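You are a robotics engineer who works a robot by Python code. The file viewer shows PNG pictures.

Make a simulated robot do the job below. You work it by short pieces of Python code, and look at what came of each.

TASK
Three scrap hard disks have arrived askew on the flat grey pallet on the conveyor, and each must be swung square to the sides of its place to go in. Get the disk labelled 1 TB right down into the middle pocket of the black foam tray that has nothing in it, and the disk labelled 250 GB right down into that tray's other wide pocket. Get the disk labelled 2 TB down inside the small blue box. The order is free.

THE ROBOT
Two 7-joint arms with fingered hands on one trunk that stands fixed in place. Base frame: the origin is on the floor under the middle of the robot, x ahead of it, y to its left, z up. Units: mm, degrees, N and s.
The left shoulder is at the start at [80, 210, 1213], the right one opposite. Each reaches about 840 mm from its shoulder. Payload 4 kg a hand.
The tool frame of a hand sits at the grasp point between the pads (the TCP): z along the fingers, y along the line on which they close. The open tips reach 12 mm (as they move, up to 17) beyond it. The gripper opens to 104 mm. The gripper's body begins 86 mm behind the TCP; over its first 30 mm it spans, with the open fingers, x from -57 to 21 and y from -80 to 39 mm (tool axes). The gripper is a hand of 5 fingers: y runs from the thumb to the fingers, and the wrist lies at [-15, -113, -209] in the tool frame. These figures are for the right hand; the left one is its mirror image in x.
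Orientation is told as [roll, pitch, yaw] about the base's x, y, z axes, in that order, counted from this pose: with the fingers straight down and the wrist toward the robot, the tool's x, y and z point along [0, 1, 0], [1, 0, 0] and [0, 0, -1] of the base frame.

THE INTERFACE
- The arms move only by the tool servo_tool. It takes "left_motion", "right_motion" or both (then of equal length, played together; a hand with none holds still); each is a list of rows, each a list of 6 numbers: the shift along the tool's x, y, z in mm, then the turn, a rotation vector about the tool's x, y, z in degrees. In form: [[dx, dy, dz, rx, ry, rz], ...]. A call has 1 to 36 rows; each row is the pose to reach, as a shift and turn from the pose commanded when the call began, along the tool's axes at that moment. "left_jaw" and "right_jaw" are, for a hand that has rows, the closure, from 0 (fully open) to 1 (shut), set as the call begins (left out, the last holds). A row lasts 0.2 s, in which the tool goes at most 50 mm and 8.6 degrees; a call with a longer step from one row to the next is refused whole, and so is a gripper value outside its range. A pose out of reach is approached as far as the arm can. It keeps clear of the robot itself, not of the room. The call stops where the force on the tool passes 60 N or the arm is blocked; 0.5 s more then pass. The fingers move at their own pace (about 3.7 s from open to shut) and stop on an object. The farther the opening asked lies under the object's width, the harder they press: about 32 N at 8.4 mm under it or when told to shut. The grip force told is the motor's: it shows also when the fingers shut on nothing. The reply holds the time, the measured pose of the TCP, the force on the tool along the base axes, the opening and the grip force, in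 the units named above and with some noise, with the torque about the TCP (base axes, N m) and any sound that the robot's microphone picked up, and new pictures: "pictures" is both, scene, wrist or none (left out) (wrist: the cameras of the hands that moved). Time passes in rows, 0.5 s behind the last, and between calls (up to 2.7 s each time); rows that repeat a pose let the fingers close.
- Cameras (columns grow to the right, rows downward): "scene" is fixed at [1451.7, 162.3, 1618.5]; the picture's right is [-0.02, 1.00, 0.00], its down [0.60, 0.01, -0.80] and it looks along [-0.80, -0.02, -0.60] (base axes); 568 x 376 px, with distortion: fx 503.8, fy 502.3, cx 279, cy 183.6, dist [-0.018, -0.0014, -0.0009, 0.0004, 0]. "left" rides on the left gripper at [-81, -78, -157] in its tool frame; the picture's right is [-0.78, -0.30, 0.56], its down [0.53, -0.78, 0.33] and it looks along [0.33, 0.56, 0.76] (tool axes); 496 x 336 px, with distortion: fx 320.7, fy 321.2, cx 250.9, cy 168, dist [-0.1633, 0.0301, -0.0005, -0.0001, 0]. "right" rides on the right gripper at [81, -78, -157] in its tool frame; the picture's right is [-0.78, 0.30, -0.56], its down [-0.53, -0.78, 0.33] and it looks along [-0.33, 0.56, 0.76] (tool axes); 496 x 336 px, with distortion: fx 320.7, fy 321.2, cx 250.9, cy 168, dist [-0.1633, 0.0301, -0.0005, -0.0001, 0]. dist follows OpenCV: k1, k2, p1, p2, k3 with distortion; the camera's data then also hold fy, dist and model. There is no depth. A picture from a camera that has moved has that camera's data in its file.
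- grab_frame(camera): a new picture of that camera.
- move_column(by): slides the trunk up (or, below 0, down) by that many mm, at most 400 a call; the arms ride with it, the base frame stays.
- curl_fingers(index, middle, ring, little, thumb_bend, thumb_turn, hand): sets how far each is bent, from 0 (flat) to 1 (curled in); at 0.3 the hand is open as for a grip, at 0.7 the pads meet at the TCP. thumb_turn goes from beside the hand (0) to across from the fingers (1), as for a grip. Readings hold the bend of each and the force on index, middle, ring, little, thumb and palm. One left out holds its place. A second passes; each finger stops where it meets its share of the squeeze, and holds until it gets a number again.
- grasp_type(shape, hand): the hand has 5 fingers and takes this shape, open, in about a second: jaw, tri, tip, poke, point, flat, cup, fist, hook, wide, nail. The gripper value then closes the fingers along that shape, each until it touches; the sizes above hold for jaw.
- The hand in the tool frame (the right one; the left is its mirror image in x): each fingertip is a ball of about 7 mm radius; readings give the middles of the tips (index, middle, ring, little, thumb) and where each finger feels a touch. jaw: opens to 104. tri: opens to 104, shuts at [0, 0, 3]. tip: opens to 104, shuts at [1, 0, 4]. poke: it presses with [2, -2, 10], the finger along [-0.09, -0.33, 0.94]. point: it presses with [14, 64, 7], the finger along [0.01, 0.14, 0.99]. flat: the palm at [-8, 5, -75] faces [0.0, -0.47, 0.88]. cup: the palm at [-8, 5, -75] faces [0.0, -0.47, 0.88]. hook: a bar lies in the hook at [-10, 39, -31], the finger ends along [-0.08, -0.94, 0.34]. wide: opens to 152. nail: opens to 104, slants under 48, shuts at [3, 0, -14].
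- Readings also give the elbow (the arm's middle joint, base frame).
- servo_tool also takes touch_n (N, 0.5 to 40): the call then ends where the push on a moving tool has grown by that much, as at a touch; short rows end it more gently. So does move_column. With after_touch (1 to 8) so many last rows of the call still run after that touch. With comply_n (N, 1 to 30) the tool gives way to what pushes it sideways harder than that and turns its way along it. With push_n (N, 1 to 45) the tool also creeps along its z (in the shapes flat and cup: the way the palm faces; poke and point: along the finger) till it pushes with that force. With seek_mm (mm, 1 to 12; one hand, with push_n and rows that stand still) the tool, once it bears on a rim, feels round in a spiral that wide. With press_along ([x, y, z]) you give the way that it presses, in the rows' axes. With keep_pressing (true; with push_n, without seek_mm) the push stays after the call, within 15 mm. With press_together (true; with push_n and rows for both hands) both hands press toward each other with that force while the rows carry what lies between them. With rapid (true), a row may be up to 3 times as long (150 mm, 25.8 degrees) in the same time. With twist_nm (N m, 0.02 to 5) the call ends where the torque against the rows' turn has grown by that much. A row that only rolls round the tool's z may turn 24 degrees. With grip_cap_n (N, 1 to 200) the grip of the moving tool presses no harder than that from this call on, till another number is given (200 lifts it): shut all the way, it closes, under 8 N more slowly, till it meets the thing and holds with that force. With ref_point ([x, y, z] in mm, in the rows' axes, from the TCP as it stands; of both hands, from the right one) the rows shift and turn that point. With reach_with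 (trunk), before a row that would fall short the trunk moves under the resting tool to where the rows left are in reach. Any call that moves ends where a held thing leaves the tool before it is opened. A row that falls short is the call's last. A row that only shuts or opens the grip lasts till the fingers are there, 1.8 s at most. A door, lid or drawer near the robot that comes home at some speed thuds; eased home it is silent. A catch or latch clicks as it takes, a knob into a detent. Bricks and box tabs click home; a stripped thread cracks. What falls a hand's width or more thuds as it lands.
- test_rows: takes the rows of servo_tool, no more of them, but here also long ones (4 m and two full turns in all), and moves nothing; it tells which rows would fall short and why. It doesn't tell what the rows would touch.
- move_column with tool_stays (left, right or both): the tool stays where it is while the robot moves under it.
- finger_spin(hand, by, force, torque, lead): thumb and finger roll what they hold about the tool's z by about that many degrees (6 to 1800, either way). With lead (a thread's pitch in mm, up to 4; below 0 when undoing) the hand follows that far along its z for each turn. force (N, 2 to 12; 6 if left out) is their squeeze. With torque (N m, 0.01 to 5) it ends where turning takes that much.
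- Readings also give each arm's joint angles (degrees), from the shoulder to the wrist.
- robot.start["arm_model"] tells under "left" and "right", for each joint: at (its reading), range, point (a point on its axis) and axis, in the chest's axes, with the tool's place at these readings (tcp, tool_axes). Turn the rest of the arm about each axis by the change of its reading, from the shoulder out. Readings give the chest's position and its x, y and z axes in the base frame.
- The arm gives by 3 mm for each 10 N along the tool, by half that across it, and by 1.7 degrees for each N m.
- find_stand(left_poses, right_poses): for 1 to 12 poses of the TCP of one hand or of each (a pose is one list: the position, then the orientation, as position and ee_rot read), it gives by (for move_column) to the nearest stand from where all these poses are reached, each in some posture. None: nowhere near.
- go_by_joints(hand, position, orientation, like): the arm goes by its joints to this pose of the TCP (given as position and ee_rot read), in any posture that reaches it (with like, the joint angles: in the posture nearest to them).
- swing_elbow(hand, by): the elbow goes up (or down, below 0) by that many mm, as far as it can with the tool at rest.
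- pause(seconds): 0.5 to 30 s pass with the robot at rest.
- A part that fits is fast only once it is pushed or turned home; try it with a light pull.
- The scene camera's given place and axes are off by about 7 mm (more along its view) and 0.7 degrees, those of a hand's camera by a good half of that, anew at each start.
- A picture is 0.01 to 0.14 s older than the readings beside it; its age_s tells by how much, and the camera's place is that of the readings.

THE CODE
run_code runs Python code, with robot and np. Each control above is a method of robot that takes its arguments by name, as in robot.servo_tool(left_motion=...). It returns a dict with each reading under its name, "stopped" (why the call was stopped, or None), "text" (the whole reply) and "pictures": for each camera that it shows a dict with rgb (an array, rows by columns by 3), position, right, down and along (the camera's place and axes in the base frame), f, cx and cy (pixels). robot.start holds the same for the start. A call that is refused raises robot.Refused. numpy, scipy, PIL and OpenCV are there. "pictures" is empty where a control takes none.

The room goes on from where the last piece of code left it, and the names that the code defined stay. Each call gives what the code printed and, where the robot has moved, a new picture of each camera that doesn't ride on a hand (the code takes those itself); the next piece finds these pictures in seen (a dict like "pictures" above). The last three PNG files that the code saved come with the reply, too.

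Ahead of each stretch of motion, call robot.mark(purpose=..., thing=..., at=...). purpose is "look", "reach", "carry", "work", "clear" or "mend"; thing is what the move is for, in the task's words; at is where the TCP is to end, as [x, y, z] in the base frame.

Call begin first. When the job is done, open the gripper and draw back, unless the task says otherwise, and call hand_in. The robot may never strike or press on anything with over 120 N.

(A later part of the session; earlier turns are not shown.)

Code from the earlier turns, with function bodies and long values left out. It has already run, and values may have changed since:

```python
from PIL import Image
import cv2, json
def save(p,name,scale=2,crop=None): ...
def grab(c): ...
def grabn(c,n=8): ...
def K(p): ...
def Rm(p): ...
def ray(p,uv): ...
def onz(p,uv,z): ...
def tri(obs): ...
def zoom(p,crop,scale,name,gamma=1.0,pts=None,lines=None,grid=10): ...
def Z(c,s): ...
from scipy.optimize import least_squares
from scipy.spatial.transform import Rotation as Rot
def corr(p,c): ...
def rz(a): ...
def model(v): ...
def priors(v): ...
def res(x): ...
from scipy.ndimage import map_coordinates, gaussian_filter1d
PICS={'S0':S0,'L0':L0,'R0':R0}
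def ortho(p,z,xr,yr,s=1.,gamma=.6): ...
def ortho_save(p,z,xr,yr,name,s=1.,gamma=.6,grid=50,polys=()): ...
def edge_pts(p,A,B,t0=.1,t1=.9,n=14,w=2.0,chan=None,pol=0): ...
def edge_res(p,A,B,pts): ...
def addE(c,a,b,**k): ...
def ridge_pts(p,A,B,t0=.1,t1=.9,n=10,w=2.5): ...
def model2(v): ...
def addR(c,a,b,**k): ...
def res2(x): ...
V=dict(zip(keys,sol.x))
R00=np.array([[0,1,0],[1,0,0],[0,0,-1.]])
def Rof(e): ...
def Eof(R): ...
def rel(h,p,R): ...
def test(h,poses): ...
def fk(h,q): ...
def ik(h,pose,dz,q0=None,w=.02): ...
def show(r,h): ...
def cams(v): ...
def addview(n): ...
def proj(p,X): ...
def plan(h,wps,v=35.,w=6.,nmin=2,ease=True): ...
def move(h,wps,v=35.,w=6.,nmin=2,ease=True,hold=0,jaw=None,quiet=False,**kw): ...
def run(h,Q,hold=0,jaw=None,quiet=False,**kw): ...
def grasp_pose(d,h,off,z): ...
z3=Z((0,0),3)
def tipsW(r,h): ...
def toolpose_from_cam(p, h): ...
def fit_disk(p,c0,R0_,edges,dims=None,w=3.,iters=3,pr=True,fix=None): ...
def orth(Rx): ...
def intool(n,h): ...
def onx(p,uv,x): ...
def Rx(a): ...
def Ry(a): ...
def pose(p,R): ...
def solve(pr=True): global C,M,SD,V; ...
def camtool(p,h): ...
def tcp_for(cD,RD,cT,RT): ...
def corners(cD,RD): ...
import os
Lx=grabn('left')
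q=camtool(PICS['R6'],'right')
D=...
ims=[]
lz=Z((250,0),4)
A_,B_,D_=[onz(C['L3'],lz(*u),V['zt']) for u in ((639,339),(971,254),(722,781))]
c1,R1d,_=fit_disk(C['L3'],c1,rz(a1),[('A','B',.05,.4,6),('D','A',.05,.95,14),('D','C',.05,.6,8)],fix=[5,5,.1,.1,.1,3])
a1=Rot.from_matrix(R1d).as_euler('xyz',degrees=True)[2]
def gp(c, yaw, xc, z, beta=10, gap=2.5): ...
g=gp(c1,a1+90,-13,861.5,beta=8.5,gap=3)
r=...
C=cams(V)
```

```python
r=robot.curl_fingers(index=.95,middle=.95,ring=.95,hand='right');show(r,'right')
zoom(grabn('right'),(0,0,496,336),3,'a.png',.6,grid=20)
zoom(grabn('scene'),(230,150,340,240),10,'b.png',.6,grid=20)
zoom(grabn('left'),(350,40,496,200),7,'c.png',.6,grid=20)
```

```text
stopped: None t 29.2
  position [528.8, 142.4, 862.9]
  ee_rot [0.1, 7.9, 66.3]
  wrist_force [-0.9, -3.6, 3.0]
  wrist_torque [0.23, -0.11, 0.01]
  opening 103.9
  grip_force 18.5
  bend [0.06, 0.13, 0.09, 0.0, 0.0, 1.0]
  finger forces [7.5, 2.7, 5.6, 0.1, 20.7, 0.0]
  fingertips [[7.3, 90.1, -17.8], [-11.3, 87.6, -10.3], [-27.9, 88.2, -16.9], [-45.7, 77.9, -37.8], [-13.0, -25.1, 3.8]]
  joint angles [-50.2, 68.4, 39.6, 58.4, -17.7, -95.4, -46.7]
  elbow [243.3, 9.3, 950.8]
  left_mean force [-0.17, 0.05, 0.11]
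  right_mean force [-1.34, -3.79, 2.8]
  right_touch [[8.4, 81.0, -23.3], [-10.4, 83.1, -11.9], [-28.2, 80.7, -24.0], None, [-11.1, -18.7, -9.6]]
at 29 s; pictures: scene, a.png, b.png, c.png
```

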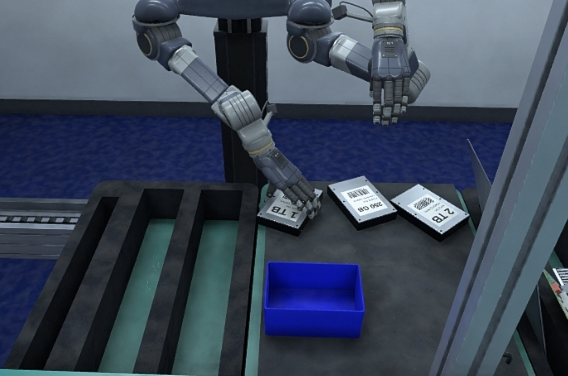

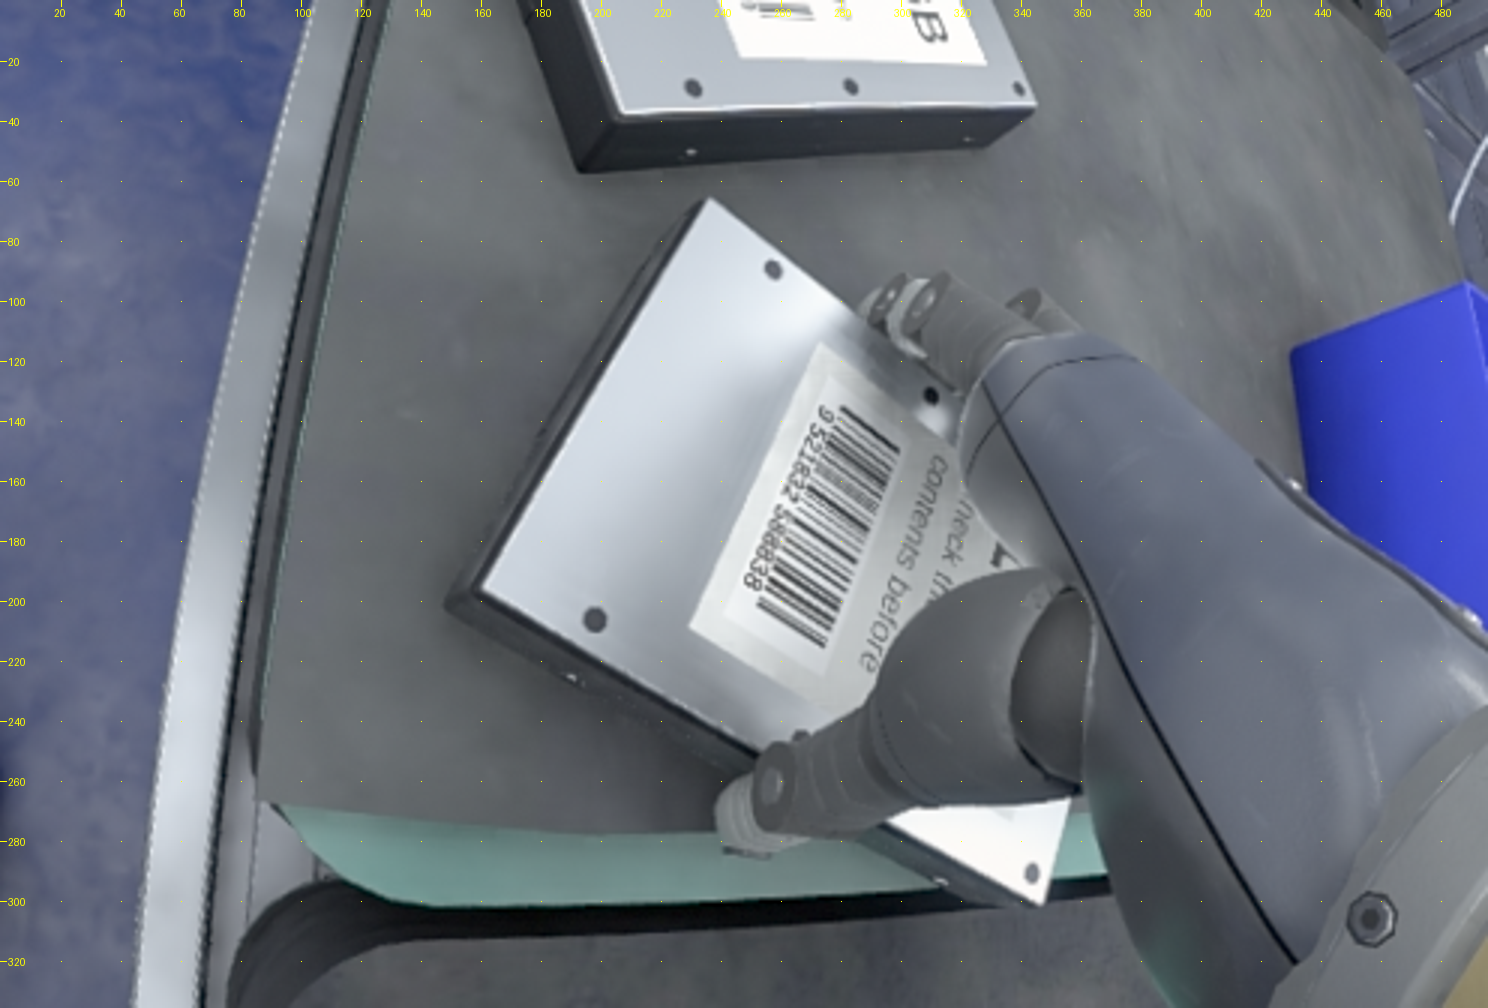

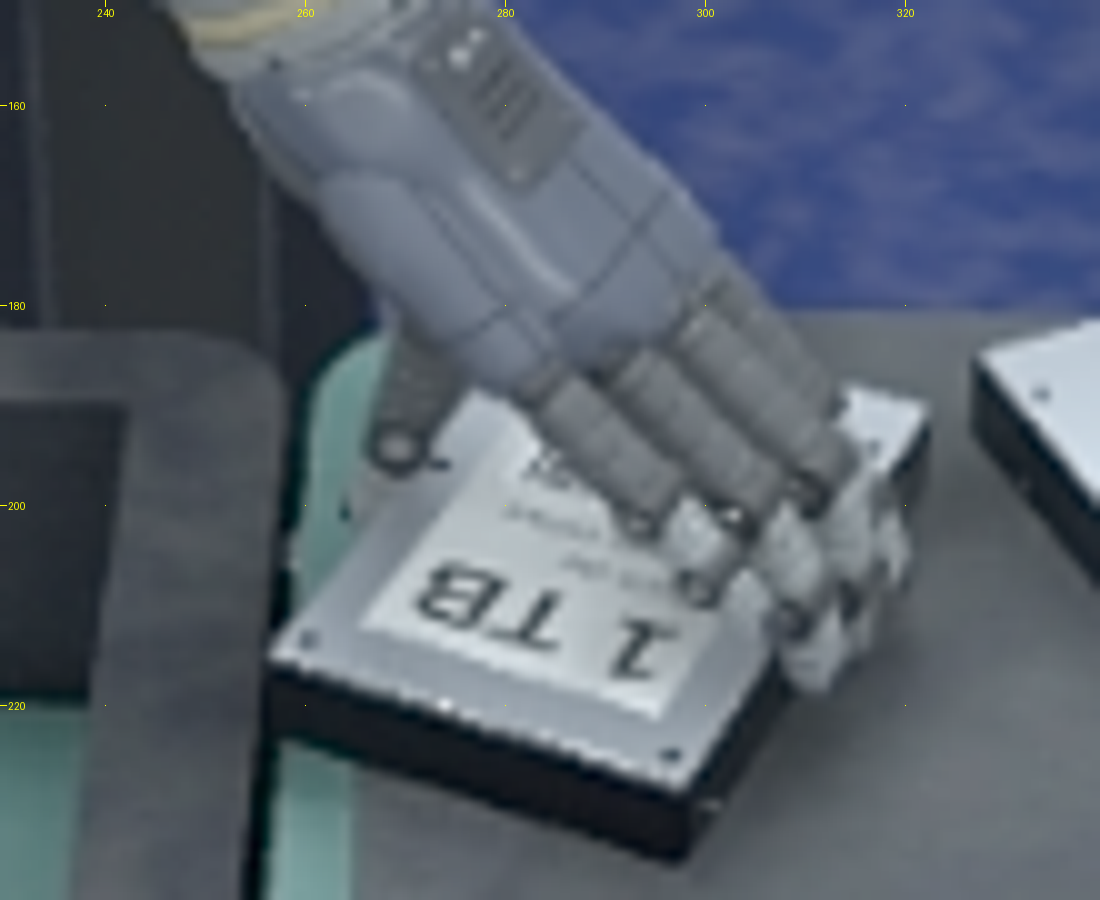

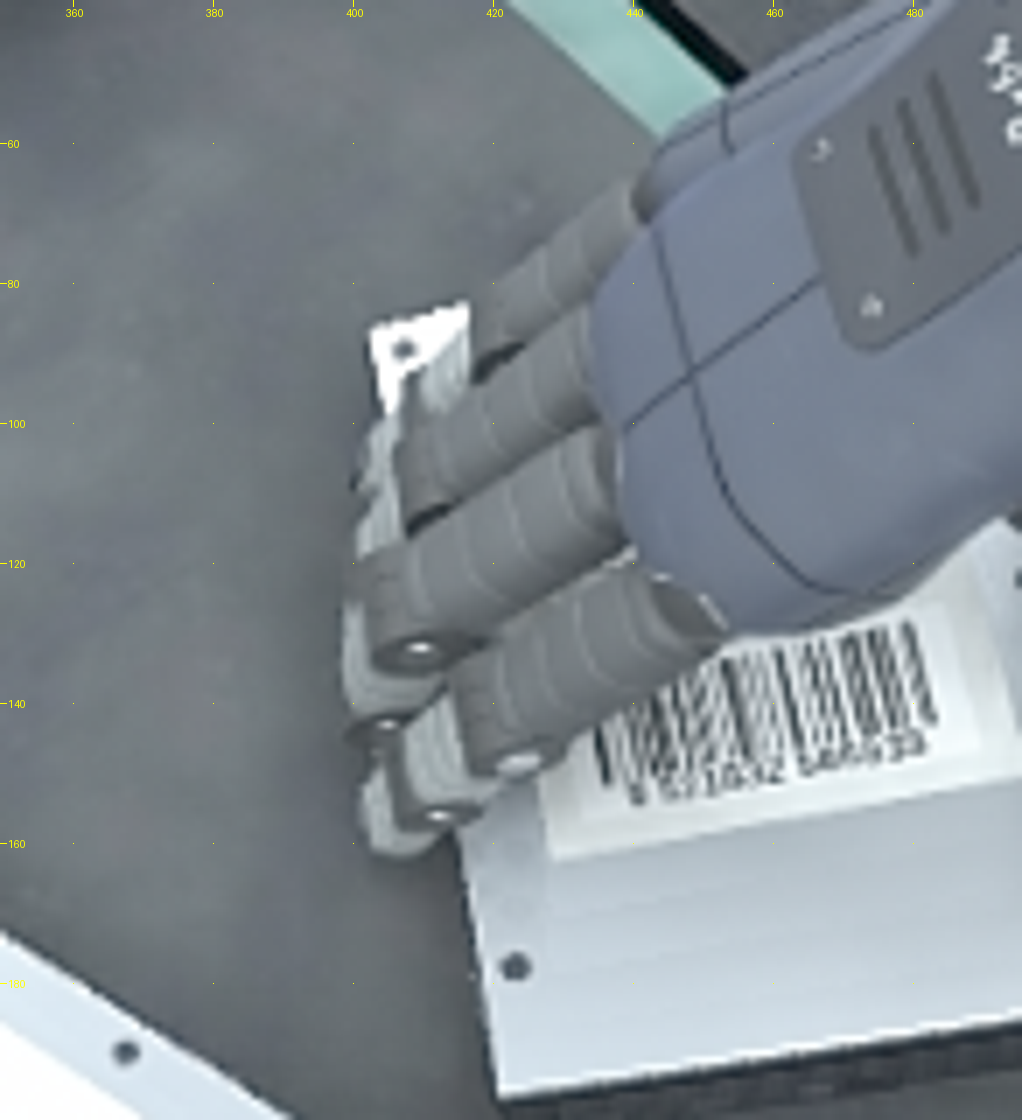

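```python
Pa=grabn('right',4)
g2=[g[0],g[1],g[2]+11]+g[3:]
robot.mark(purpose='carry',thing='disk labelled 1 TB',at=g2[:3])
r=move('right',[g2],v=3,pictures='wrist')
Pb=r['pictures']['right']
Pc=grabn('right',4)
Image.fromarray(np.hstack([np.asarray(p['rgb'])[40:320,130:380] for p in (Pa,Pb,Pc)]).astype(np.uint8)).resize((1875,700),Image.BICUBIC).save('a.png')
zoom(grabn('scene'),(230,150,340,240),10,'b.png',.6,grid=20)
```

```text
stopped: None t 30.7
  position [528.6, 143.5, 870.2]
  ee_rot [0.2, 8.7, 66.5]
  wrist_force [-0.5, 0.3, -4.8]
  wrist_torque [-0.15, 0.13, -0.02]
  opening 101.0
  grip_force 16.1
  bend [0.07, 0.12, 0.09, 0.0, 0.0, 1.0]
  finger forces [5.4, 4.9, 5.5, 0.0, 16.0, 0.0]
  fingertips [[8.2, 90.1, -18.5], [-10.7, 89.5, -10.9], [-28.4, 89.1, -17.3], [-45.7, 77.9, -37.8], [-10.9, -23.1, 4.6]]
  joint angles [-50.0, 69.6, 38.9, 57.5, -18.3, -96.5, -46.0]
  elbow [250.0, 8.2, 953.7]
  right_touch [[8.3, 83.3, -19.4], [-10.1, 84.8, -13.3], [-29.0, 83.5, -19.0], None, [-9.8, -17.9, -5.0]]
  right joints allow a turn about the tool's z of [120.0, -50.0]
at 31 s; pictures: scene, a.png, b.png
```

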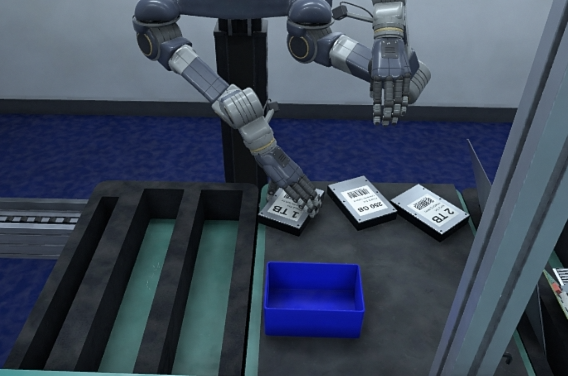

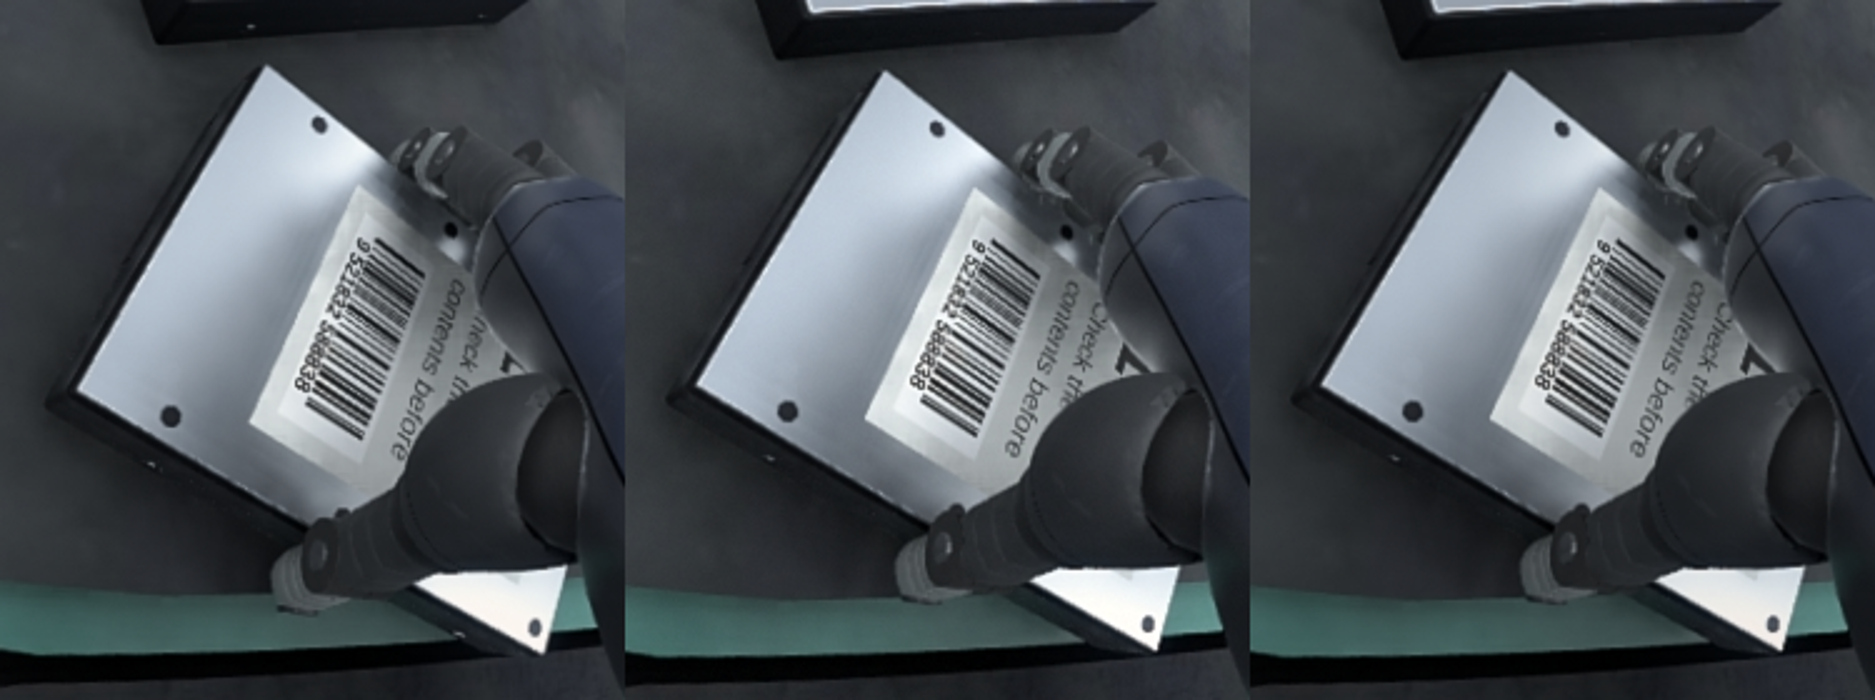

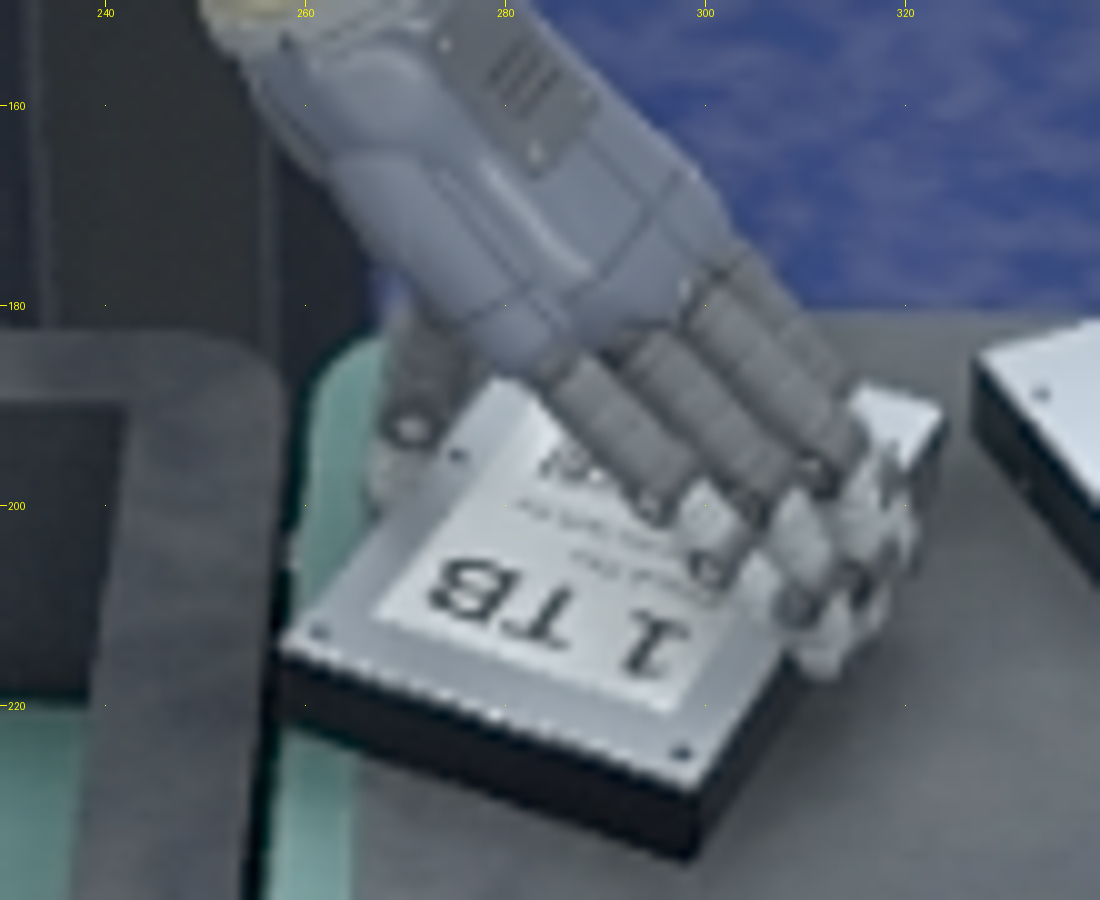

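```python
def blob(p,u,rad):
    img=np.asarray(p['rgb'],float).mean(2);u=np.array(u,float)
    if not(rad+3<u[0]<img.shape[1]-rad-4 and rad+3<u[1]<img.shape[0]-rad-4): return None
    for it in range(4):
        an=np.linspace(0,2*np.pi,32,endpoint=False);s=np.arange(0,rad*1.7,.1);P_=[]
        for a in an:
            d=np.array([np.cos(a),np.sin(a)]);qq=u+s[:,None]*d;pr=map_coordinates(img,[qq[:,1],qq[:,0]],order=1)
            gr=gaussian_filter1d(pr,4,order=1);P_.append(u+s[np.argmax(gr)]*d)
        u=np.array(cv2.fitEllipse(np.array(P_,np.float32))[0])
    return u
sc={}
for n,us in (('R5',[(100,235),(178.5,275.5),(168.5,118.5),(226,158),(296.5,205.5)]),):
    for u in us:
        b=blob(PICS[n],u,4);X=onz(C[n],b,V['zt']);print(rz(V['a1']).T@(X-[V['x1'],V['y1'],V['zt']]))
for u in [(135,237),(184,141),(284,207.5)]: print('label',rz(V['a1']).T@(onz(C['R5'],u,V['zt'])-[V['x1'],V['y1'],V['zt']]))
Ln=grabn('left');Sn=grabn('scene');Rn=grabn('right')
def cw(p,h): return corr(p,np.array([V[h[0].upper()+str(i)] for i in range(6)]))
def fit_multi(views,c0,R0_,iters=3,w=4.,pr=True):
    dl,dw=V['dl'],V['dw']
    loc={n:np.array([sx*dl/2,sy*dw/2,0]) for n,(sx,sy) in zip('ABCD',[(1,1),(1,-1),(-1,-1),(-1,1)])}
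    x=np.zeros(6)
    def pts(x):
        R=Rot.from_rotvec(x[3:],degrees=True).as_matrix()@R0_;return {n:c0+x[:3]+R@q for n,q in loc.items()},R
    for it in range(iters):
        Q,_=pts(x);EE=[(p,a,b,edge_pts(p,Q[a],Q[b],t0,t1,n,w=(w if it==0 else 2),chan=[.33,.33,.33])) for p,edges in views for a,b,t0,t1,n in edges]
        def f(x):
            Q,_=pts(x);return np.r_[np.concatenate([edge_res(p,Q[a],Q[b],e) for p,a,b,e in EE])/.2,x/np.array([8,8,8,5,5,5])]
        s=least_squares(f,x,loss='soft_l1');x=s.x
    Q,R=pts(x)
    if pr:
        print('centre',c0+x[:3],'euler',np.round(Rot.from_matrix(R).as_euler('xyz',degrees=True),2).tolist(),'sd',np.round(np.sqrt(np.diag(np.linalg.inv(s.jac.T@s.jac))),2).tolist())
        print([(a+b,len(e),round(float(np.sqrt((edge_res(p,Q[a],Q[b],e)**2).mean())),2)) for p,a,b,e in EE if e])
    return c0+x[:3],R,Q
cn,Rn_,Q=fit_multi([(cw(Rn,'right'),[('C','D',.06,.94,12),('D','A',.04,.33,8),('C','B',.04,.38,8),('C','B',.72,.96,6),('B','A',.04,.2,5)])],c1+rz(a1)@[0,11,2],rz(a1),w=7)
print(Q)
cn2,Rn2,Q=fit_multi([(cw(Sn,'scene'),[('A','B',.06,.94,12),('B','C',.04,.4,6),('A','D',.04,.25,4),('D','C',.03,.15,3)]),(cw(Ln,'left'),[('D','C',.05,.7,10),('D','A',.04,.33,8),('A','B',.03,.12,3)])],cn,Rn_,w=2)
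print(Q)
```

```text
[-52.  -44.1   0. ]
[ -3.4 -44.1   0. ]
[-52.   44.7   0. ]
[-3.3 44.8  0. ]
[66.4 44.7  0. ]
label [-35.  -36.1   0. ]
label [-35.5  36.5   0. ]
label [54.8 36.4  0. ]
centre [552.7 171.2 877. ] euler [-0.7, -0.24, -24.06] sd [0.11, 0.07, 0.18, 0.13, 0.26, 0.05]
[('CD', 12, 0.06), ('DA', 8, 0.19), ('CB', 8, 0.2), ('CB', 6, 0.1), ('BA', 5, 0.08)]
{'A': array([639.2, 187.1, 876.6]), 'B': array([598.6,  96.3, 877.9]), 'C': array([466.3, 155.4, 877.3]), 'D': array([506.8, 246.1, 876. ])}
centre [552.1 170.8 874.3] euler [-0.3, -0.27, -24.35] sd [0.15, 0.12, 0.2, 0.29, 0.26, 0.15]
[('AB', 12, 0.12), ('BC', 6, 0.64), ('AD', 4, 0.51), ('DC', 3, 0.19), ('DC', 10, 0.1), ('DA', 8, 0.13), ('AB', 3, 0.32)]
{'A': array([638.6, 186.2, 874.3]), 'B': array([597.6,  95.7, 874.9]), 'C': array([465.6, 155.4, 874.2]), 'D': array([506.5, 246. , 873.7])}
at 31 s; pictures: none, as the robot has not moved
```

```python
EDG=[('C','D',.06,.94,12),('D','A',.04,.33,8),('C','B',.04,.38,8),('C','B',.72,.96,6),('B','A',.04,.2,5)]
p_,R_=toolpose_from_cam(Rn,'right')
cT,RT,_=fit_multi([(camtool(Rn,'right'),EDG)],R_.T@(cn-p_),R_.T@Rn_)
g3=[g[0]+3,g[1]-15,g[2]+20]+g[3:]
r=move('right',[[g[0],g[1]-2,g[2]+16]+g[3:],g3],v=4)
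Rn=grabn('right')
cT,RT,_=fit_multi([(camtool(Rn,'right'),EDG)],cT,RT,w=6)
zoom(Rn,(0,0,496,336),3,'a.png',.6,grid=20)
```

```text
centre [-12.2  32.2 -10.3] euler [-171.94, 0.35, -179.35] sd [0.08, 0.13, 0.16, 0.22, 0.19, 0.07]
[('CD', 12, 0.06), ('DA', 8, 0.19), ('CB', 8, 0.2), ('CB', 6, 0.1), ('BA', 5, 0.08)]
stopped: None t 32.5
  position [532.7, 127.5, 881.2]
  ee_rot [0.0, 8.2, 66.5]
  wrist_force [-2.7, -4.3, 1.0]
  wrist_torque [0.19, -0.12, -0.06]
  opening 91.6
  grip_force 3.2
  bend [0.1, 0.12, 0.12, 0.0, 0.0, 1.0]
  finger forces [0.0, 2.4, 0.0, 0.0, 4.4, 0.0]
  fingertips [[8.7, 85.6, -12.9], [-10.7, 89.5, -10.9], [-29.4, 84.9, -13.0], [-45.7, 77.9, -37.8], [-10.4, -17.8, 4.4]]
  joint angles [-49.4, 70.5, 40.1, 59.6, -19.2, -98.7, -48.1]
  elbow [251.4, 7.0, 956.9]
  right_touch [None, [-11.2, 90.7, -5.9], None, None, [-11.1, -11.5, 1.1]]
  right joints allow a turn about the tool's z of [120.0, -50.0]
centre [-12.2  32.5  -9.7] euler [-173.24, 2.79, -179.03] sd [0.06, 0.12, 0.15, 0.21, 0.2, 0.07]
[('CD', 12, 0.03), ('DA', 8, 0.09), ('CB', 8, 0.19), ('CB', 6, 0.07), ('BA', 5, 0.1)]
at 32 s; pictures: scene, a.png
```

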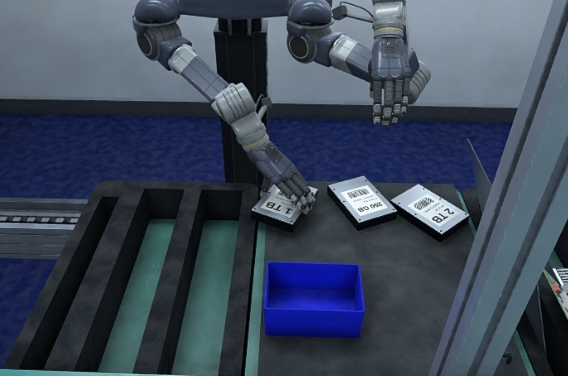

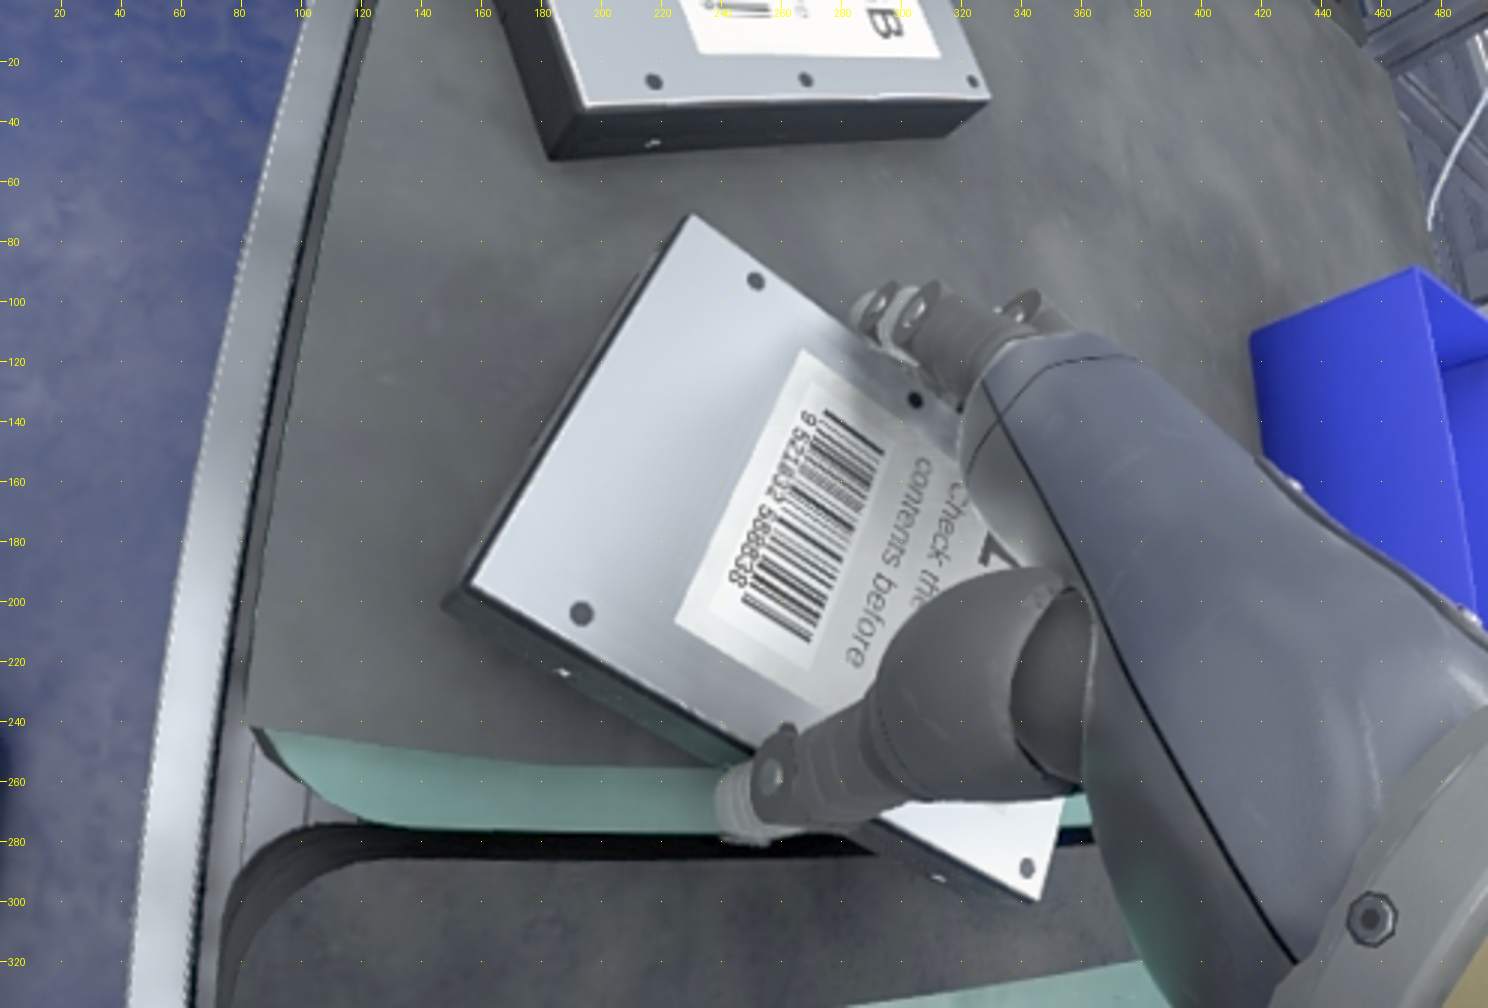

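```python
Rn=grabn('right');Sn=grabn('scene');Ln=grabn('left')
zoom(Rn,(0,0,496,336),3,'a.png',.6,grid=20)
zoom(Sn,(210,140,340,250),9,'b.png',.6,grid=20)
q=camtool(Rn,'right')
for nm,ip,tt in (('R8',(251.3,296),(-15.8,-49.6,1.2)),('R9',(258.5,266.5),(-11.4,-23.3,4.2)),('lift',(257.5,259),(-10.9,-23.1,4.6)),('R6',(224.5,302),(.3,-59.2,2.2)),('R0',(225,302.5),(0,-59.5,1.8))):
    for dx in (9,11,13):
        I=onx(q,ip,tt[0]+dx);d=np.array(tt)-I;print(nm,dx,I,round(np.linalg.norm(d[1:]),1),round(np.degrees(np.arctan2(-d[1],d[2]))))
```

```text
R8 9 [ -6.8 -44.4 -12.1] 14.3 21
R8 11 [ -4.8 -45.2 -15.3] 17.1 15
R8 13 [ -2.8 -46.1 -18.6] 20.1 10
R9 9 [ -2.4 -29.7 -17.5] 22.6 -17
R9 11 [ -0.4 -30.9 -20.7] 26.1 -17
R9 13 [  1.6 -32.2 -24. ] 29.6 -17
lift 9 [ -1.9 -25.2 -15. ] 19.7 -6
lift 11 [  0.1 -26.6 -18.3] 23.2 -9
lift 13 [  2.1 -27.9 -21.7] 26.7 -10
R6 9 [  9.3 -53.9 -15.9] 18.8 16
R6 11 [ 11.3 -54.7 -19.7] 22.3 12
R6 13 [ 13.3 -55.5 -23.5] 26.0 8
R0 9 [  9.  -54.1 -16. ] 18.6 17
R0 11 [ 11.  -54.9 -19.8] 22.1 12
R0 13 [ 13.  -55.6 -23.6] 25.7 9
at 32 s; pictures: a.png, b.png
```

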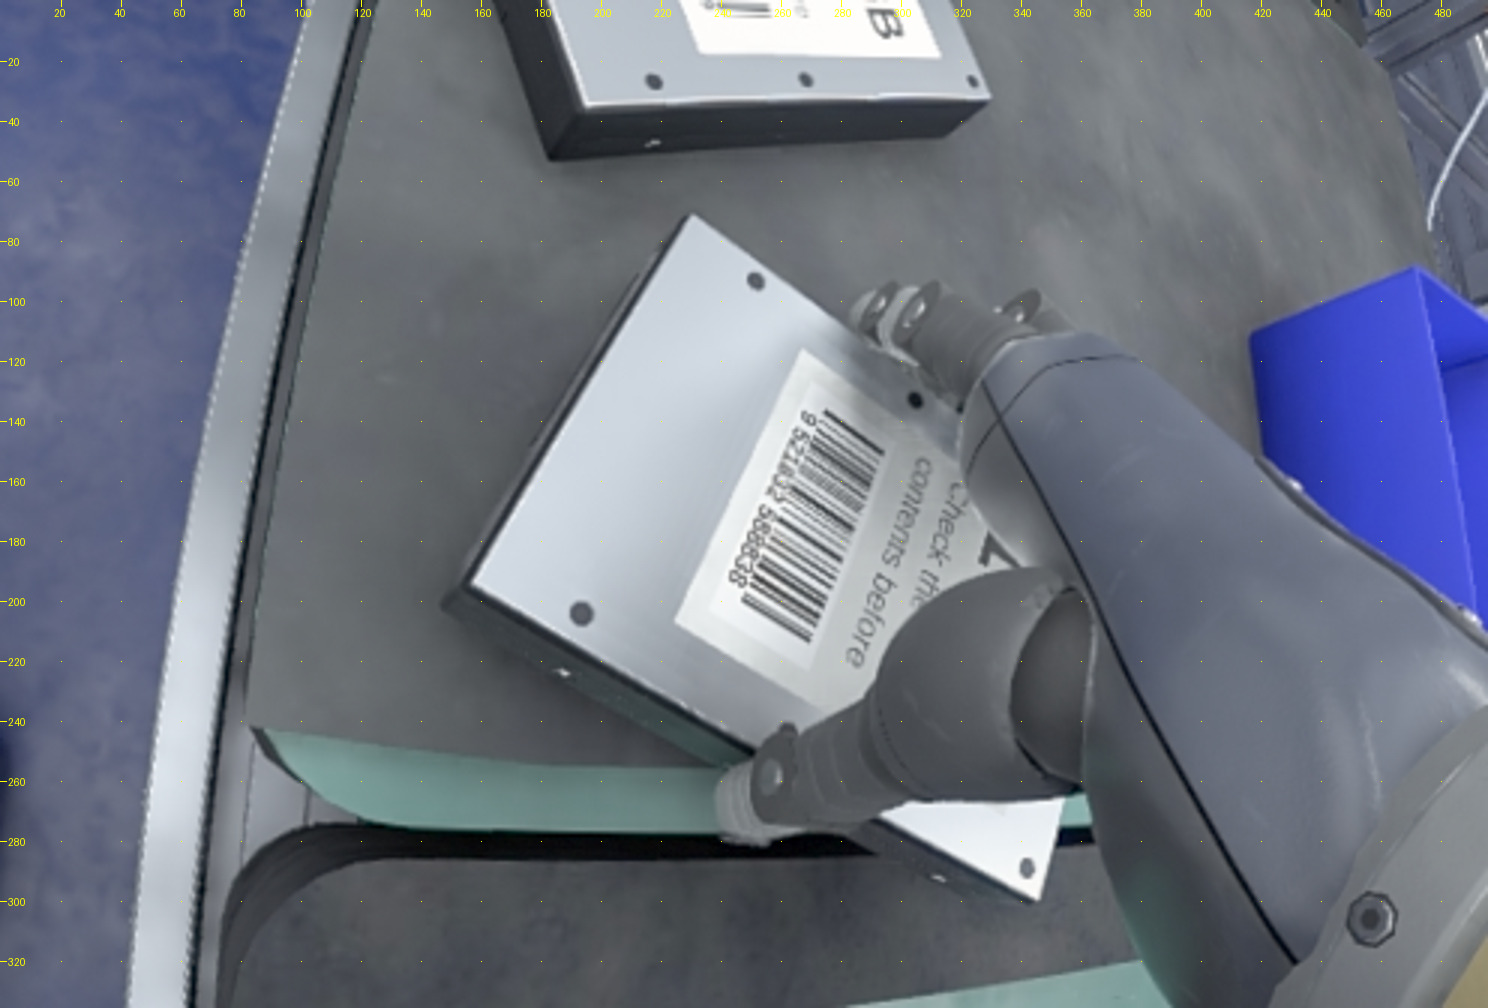

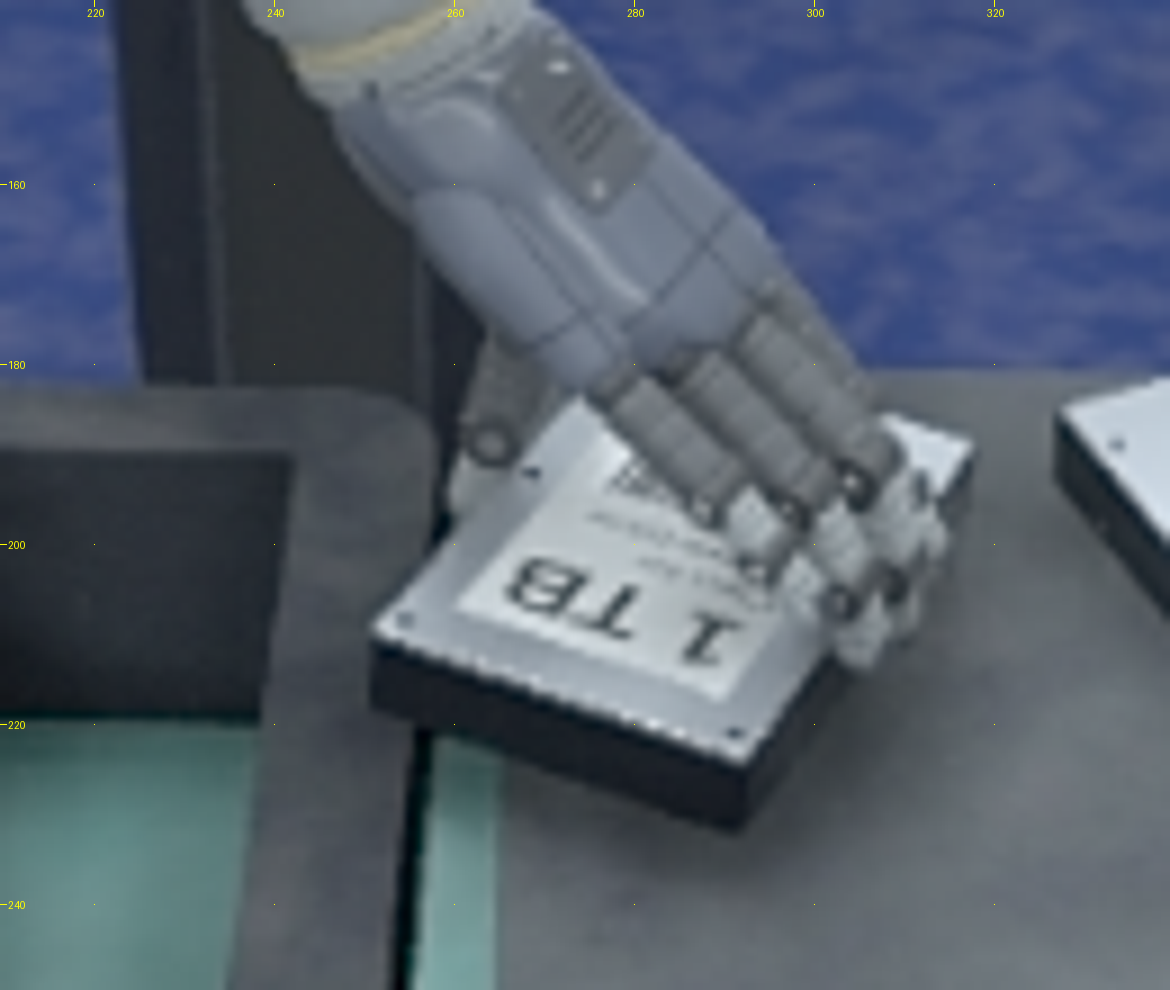

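```python
robot.mark(purpose='mend',thing='disk labelled 1 TB',at=[g3[0],g3[1],857])
r=robot.grasp_type(shape='wide',hand='right');show(r,'right')
Rn=grabn('right');Ln=grabn('left')
zoom(Rn,(0,0,496,336),3,'a.png',.6,grid=20)
```

```text
stopped: None t 33.4
  position [530.5, 128.0, 880.5]
  ee_rot [-0.2, 8.4, 66.3]
  wrist_force [1.2, -0.1, 0.5]
  wrist_torque [-0.01, 0.02, -0.01]
  opening 138.3
  grip_force 0.0
  bend [0.06, 0.11, 0.08, 0.0, 0.33, 1.0]
  finger forces [0.0, 0.1, 0.1, 0.0, 0.1, 0.0]
  fingertips [[7.4, 90.6, -20.3], [-10.7, 90.4, -14.2], [-27.8, 88.5, -20.4], [-45.7, 77.9, -37.8], [-8.4, -27.3, 3.8]]
  joint angles [-49.6, 70.3, 40.0, 59.6, -19.4, -98.5, -48.0]
  elbow [251.0, 9.6, 958.9]
at 34 s; pictures: scene, a.png
```

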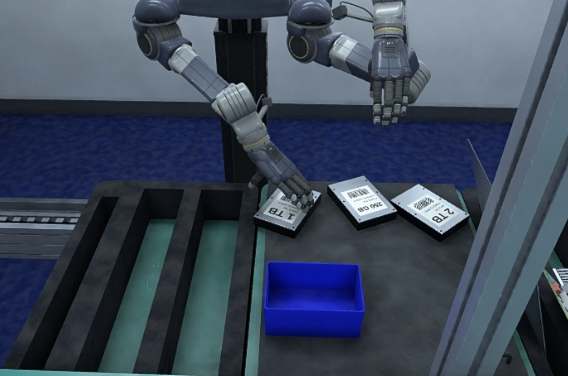

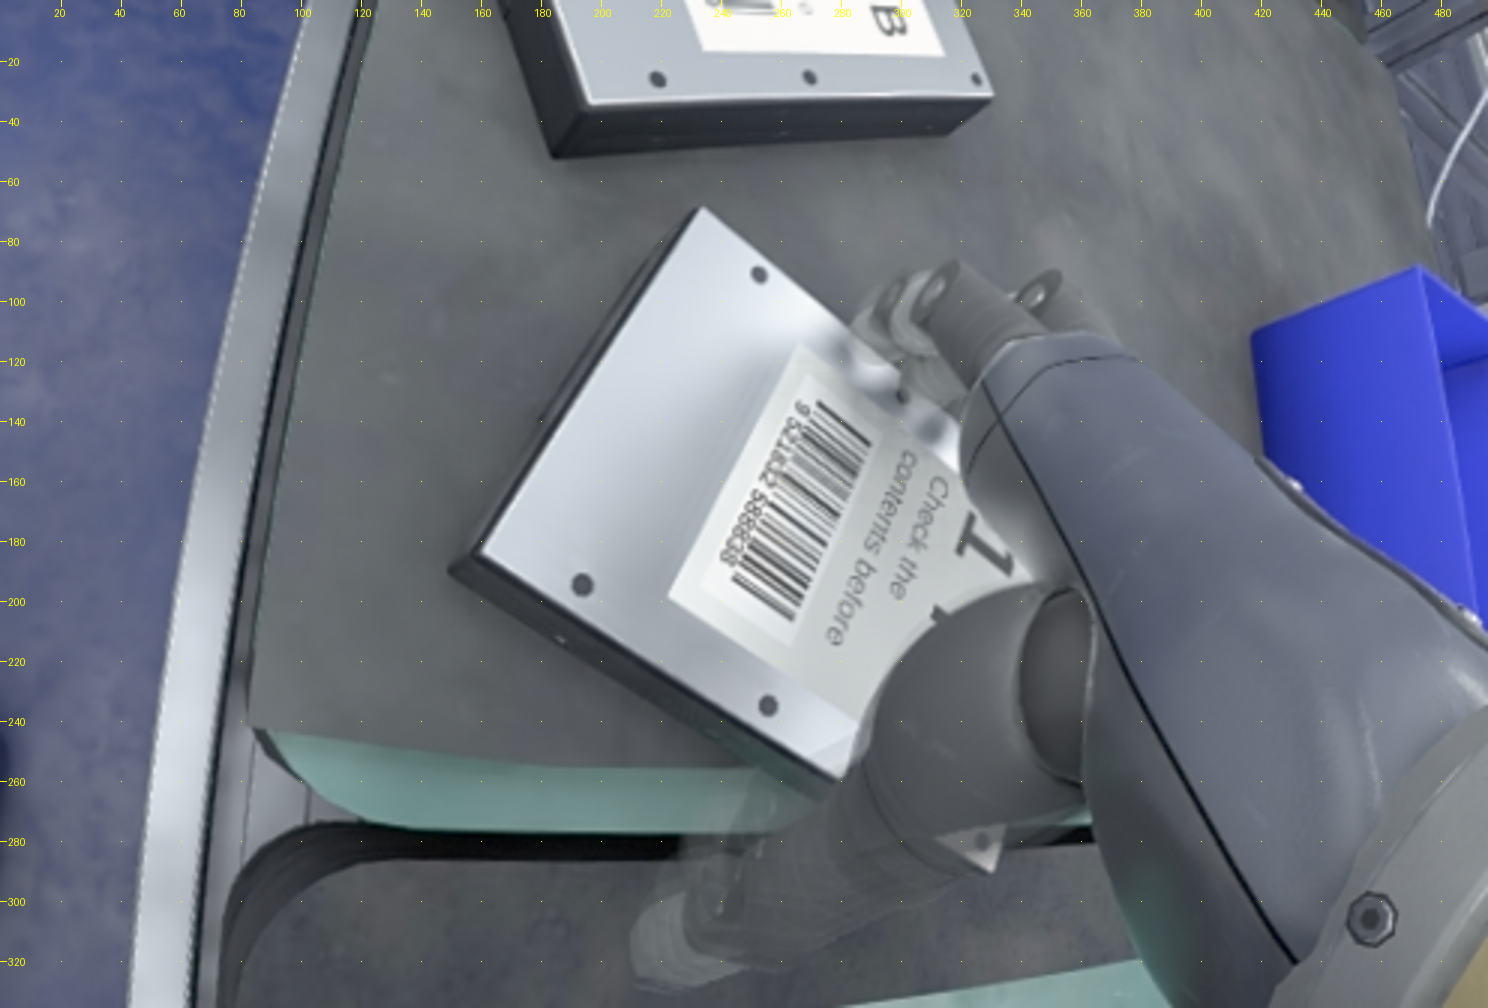

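```python
Rn=grabn('right');qw=cw(Rn,'right')
C_,D_=[onz(qw,z3(*u),V['zt']) for u in ((480,551),(703,206))]
a1=np.degrees(np.arctan2(*(D_-C_)[1::-1]))-90;c1=(C_+D_)/2+rz(a1)@[V['dl']/2,0,0]
c1,R1d,_=fit_multi([(qw,[('C','D',.06,.94,12),('D','A',.04,.28,8),('C','B',.04,.55,10)])],c1,rz(a1))
a1=Rot.from_matrix(R1d).as_euler('xyz',degrees=True)[2]
def gp(c,yaw,xc,z,beta=6.5,gap=3,tip=(76.5,-9),roll=0):
    yf=tip[0]*np.cos(np.radians(beta))-tip[1]*np.sin(np.radians(beta))
    return pose(np.array([c[0],c[1],z])-rz(yaw)@R00@[xc,yf-7-gap-50.8,0],rz(yaw)@Rx(roll)@Ry(beta)@R00)
g=gp(c1,a1+90,-12,854.5,roll=2,gap=4);print(g)
r=move('right',[[g[0],g[1],878]+g[3:],g],v=4,touch_n=3,jaw=.08)
r=robot.curl_fingers(thumb_bend=.8,hand='right');show(r,'right')
Rn=grabn('right')
zoom(Rn,(0,0,496,336),3,'a.png',.6,grid=20)
zoom(grabn('scene'),(210,140,340,250),9,'b.png',.6,grid=20)
```

```text
centre [559.7 160.8 875.6] euler [-0.14, -0.14, -25.51] sd [0.97, 1.15, 3.34, 1.69, 0.42, 0.21]
[('CD', 12, 0.06), ('DA', 8, 0.05), ('CB', 10, 0.11)]
[542.3442216265094, 152.20295504920847, 854.5, 2.0129288549630613, 6.496023316535267, 64.7190748621078]
stopped: stopped in row 2 (right hand): the force on the tool changed by as much as was asked; the commanded pose now lies on the row's line, as far along as the tool got t 34.7
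  position [531.9, 132.2, 884.7]
  ee_rot [-0.3, 7.3, 66.1]
  wrist_force [1.1, 2.5, 6.2]
  wrist_torque [0.46, -0.15, -0.01]
  opening 140.5
  grip_force 22.8
  bend [0.25, 0.22, 0.18, 0.08, 0.08, 1.0]
  finger forces [5.0, 1.2, 0.0, 0.0, 0.1, 0.0]
  fingertips [[6.2, 70.3, -5.5], [-11.1, 73.3, -8.4], [-27.7, 78.0, -10.8], [-43.9, 72.0, -31.2], [0.1, -57.4, 0.2]]
  joint angles [-49.6, 70.6, 40.1, 59.7, -18.8, -98.0, -47.7]
  elbow [251.2, 10.6, 959.1]
  right_touch [[8.7, 74.8, 0.0], [-7.8, 77.6, -0.1], None, None, None]
  right joints allow a turn about the tool's z of [120.0, -50.0]
  stopped in row 2 (right hand) the force on the tool changed by as much as was asked; the commanded pose now lies on the row's line, as far along as the tool got
stopped: None t 36.0
  position [533.4, 131.6, 886.3]
  ee_rot [-0.2, 6.9, 66.1]
  wrist_force [-1.1, -0.1, 8.2]
  wrist_torque [0.65, -0.22, -0.01]
  opening 62.7
  grip_force 4.8
  bend [0.27, 0.24, 0.18, 0.08, 0.79, 1.0]
  finger forces [7.6, 1.2, 0.0, 0.0, 0.0, 0.1]
  fingertips [[6.1, 66.8, -3.8], [-11.2, 70.9, -5.6], [-27.7, 78.0, -10.8], [-43.9, 72.0, -31.2], [-10.7, -9.0, 2.2]]
  joint angles [-49.6, 70.5, 40.2, 60.0, -18.6, -98.0, -47.9]
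  elbow [249.4, 9.4, 958.3]
  left_mean force [0.0, 0.1, -0.09]
  right_mean force [0.01, 0.84, 7.59]
  right_touch [[10.3, 72.1, 2.2], [-7.8, 73.3, 0.7], None, None, None]
at 36 s; pictures: scene, a.png, b.png
```

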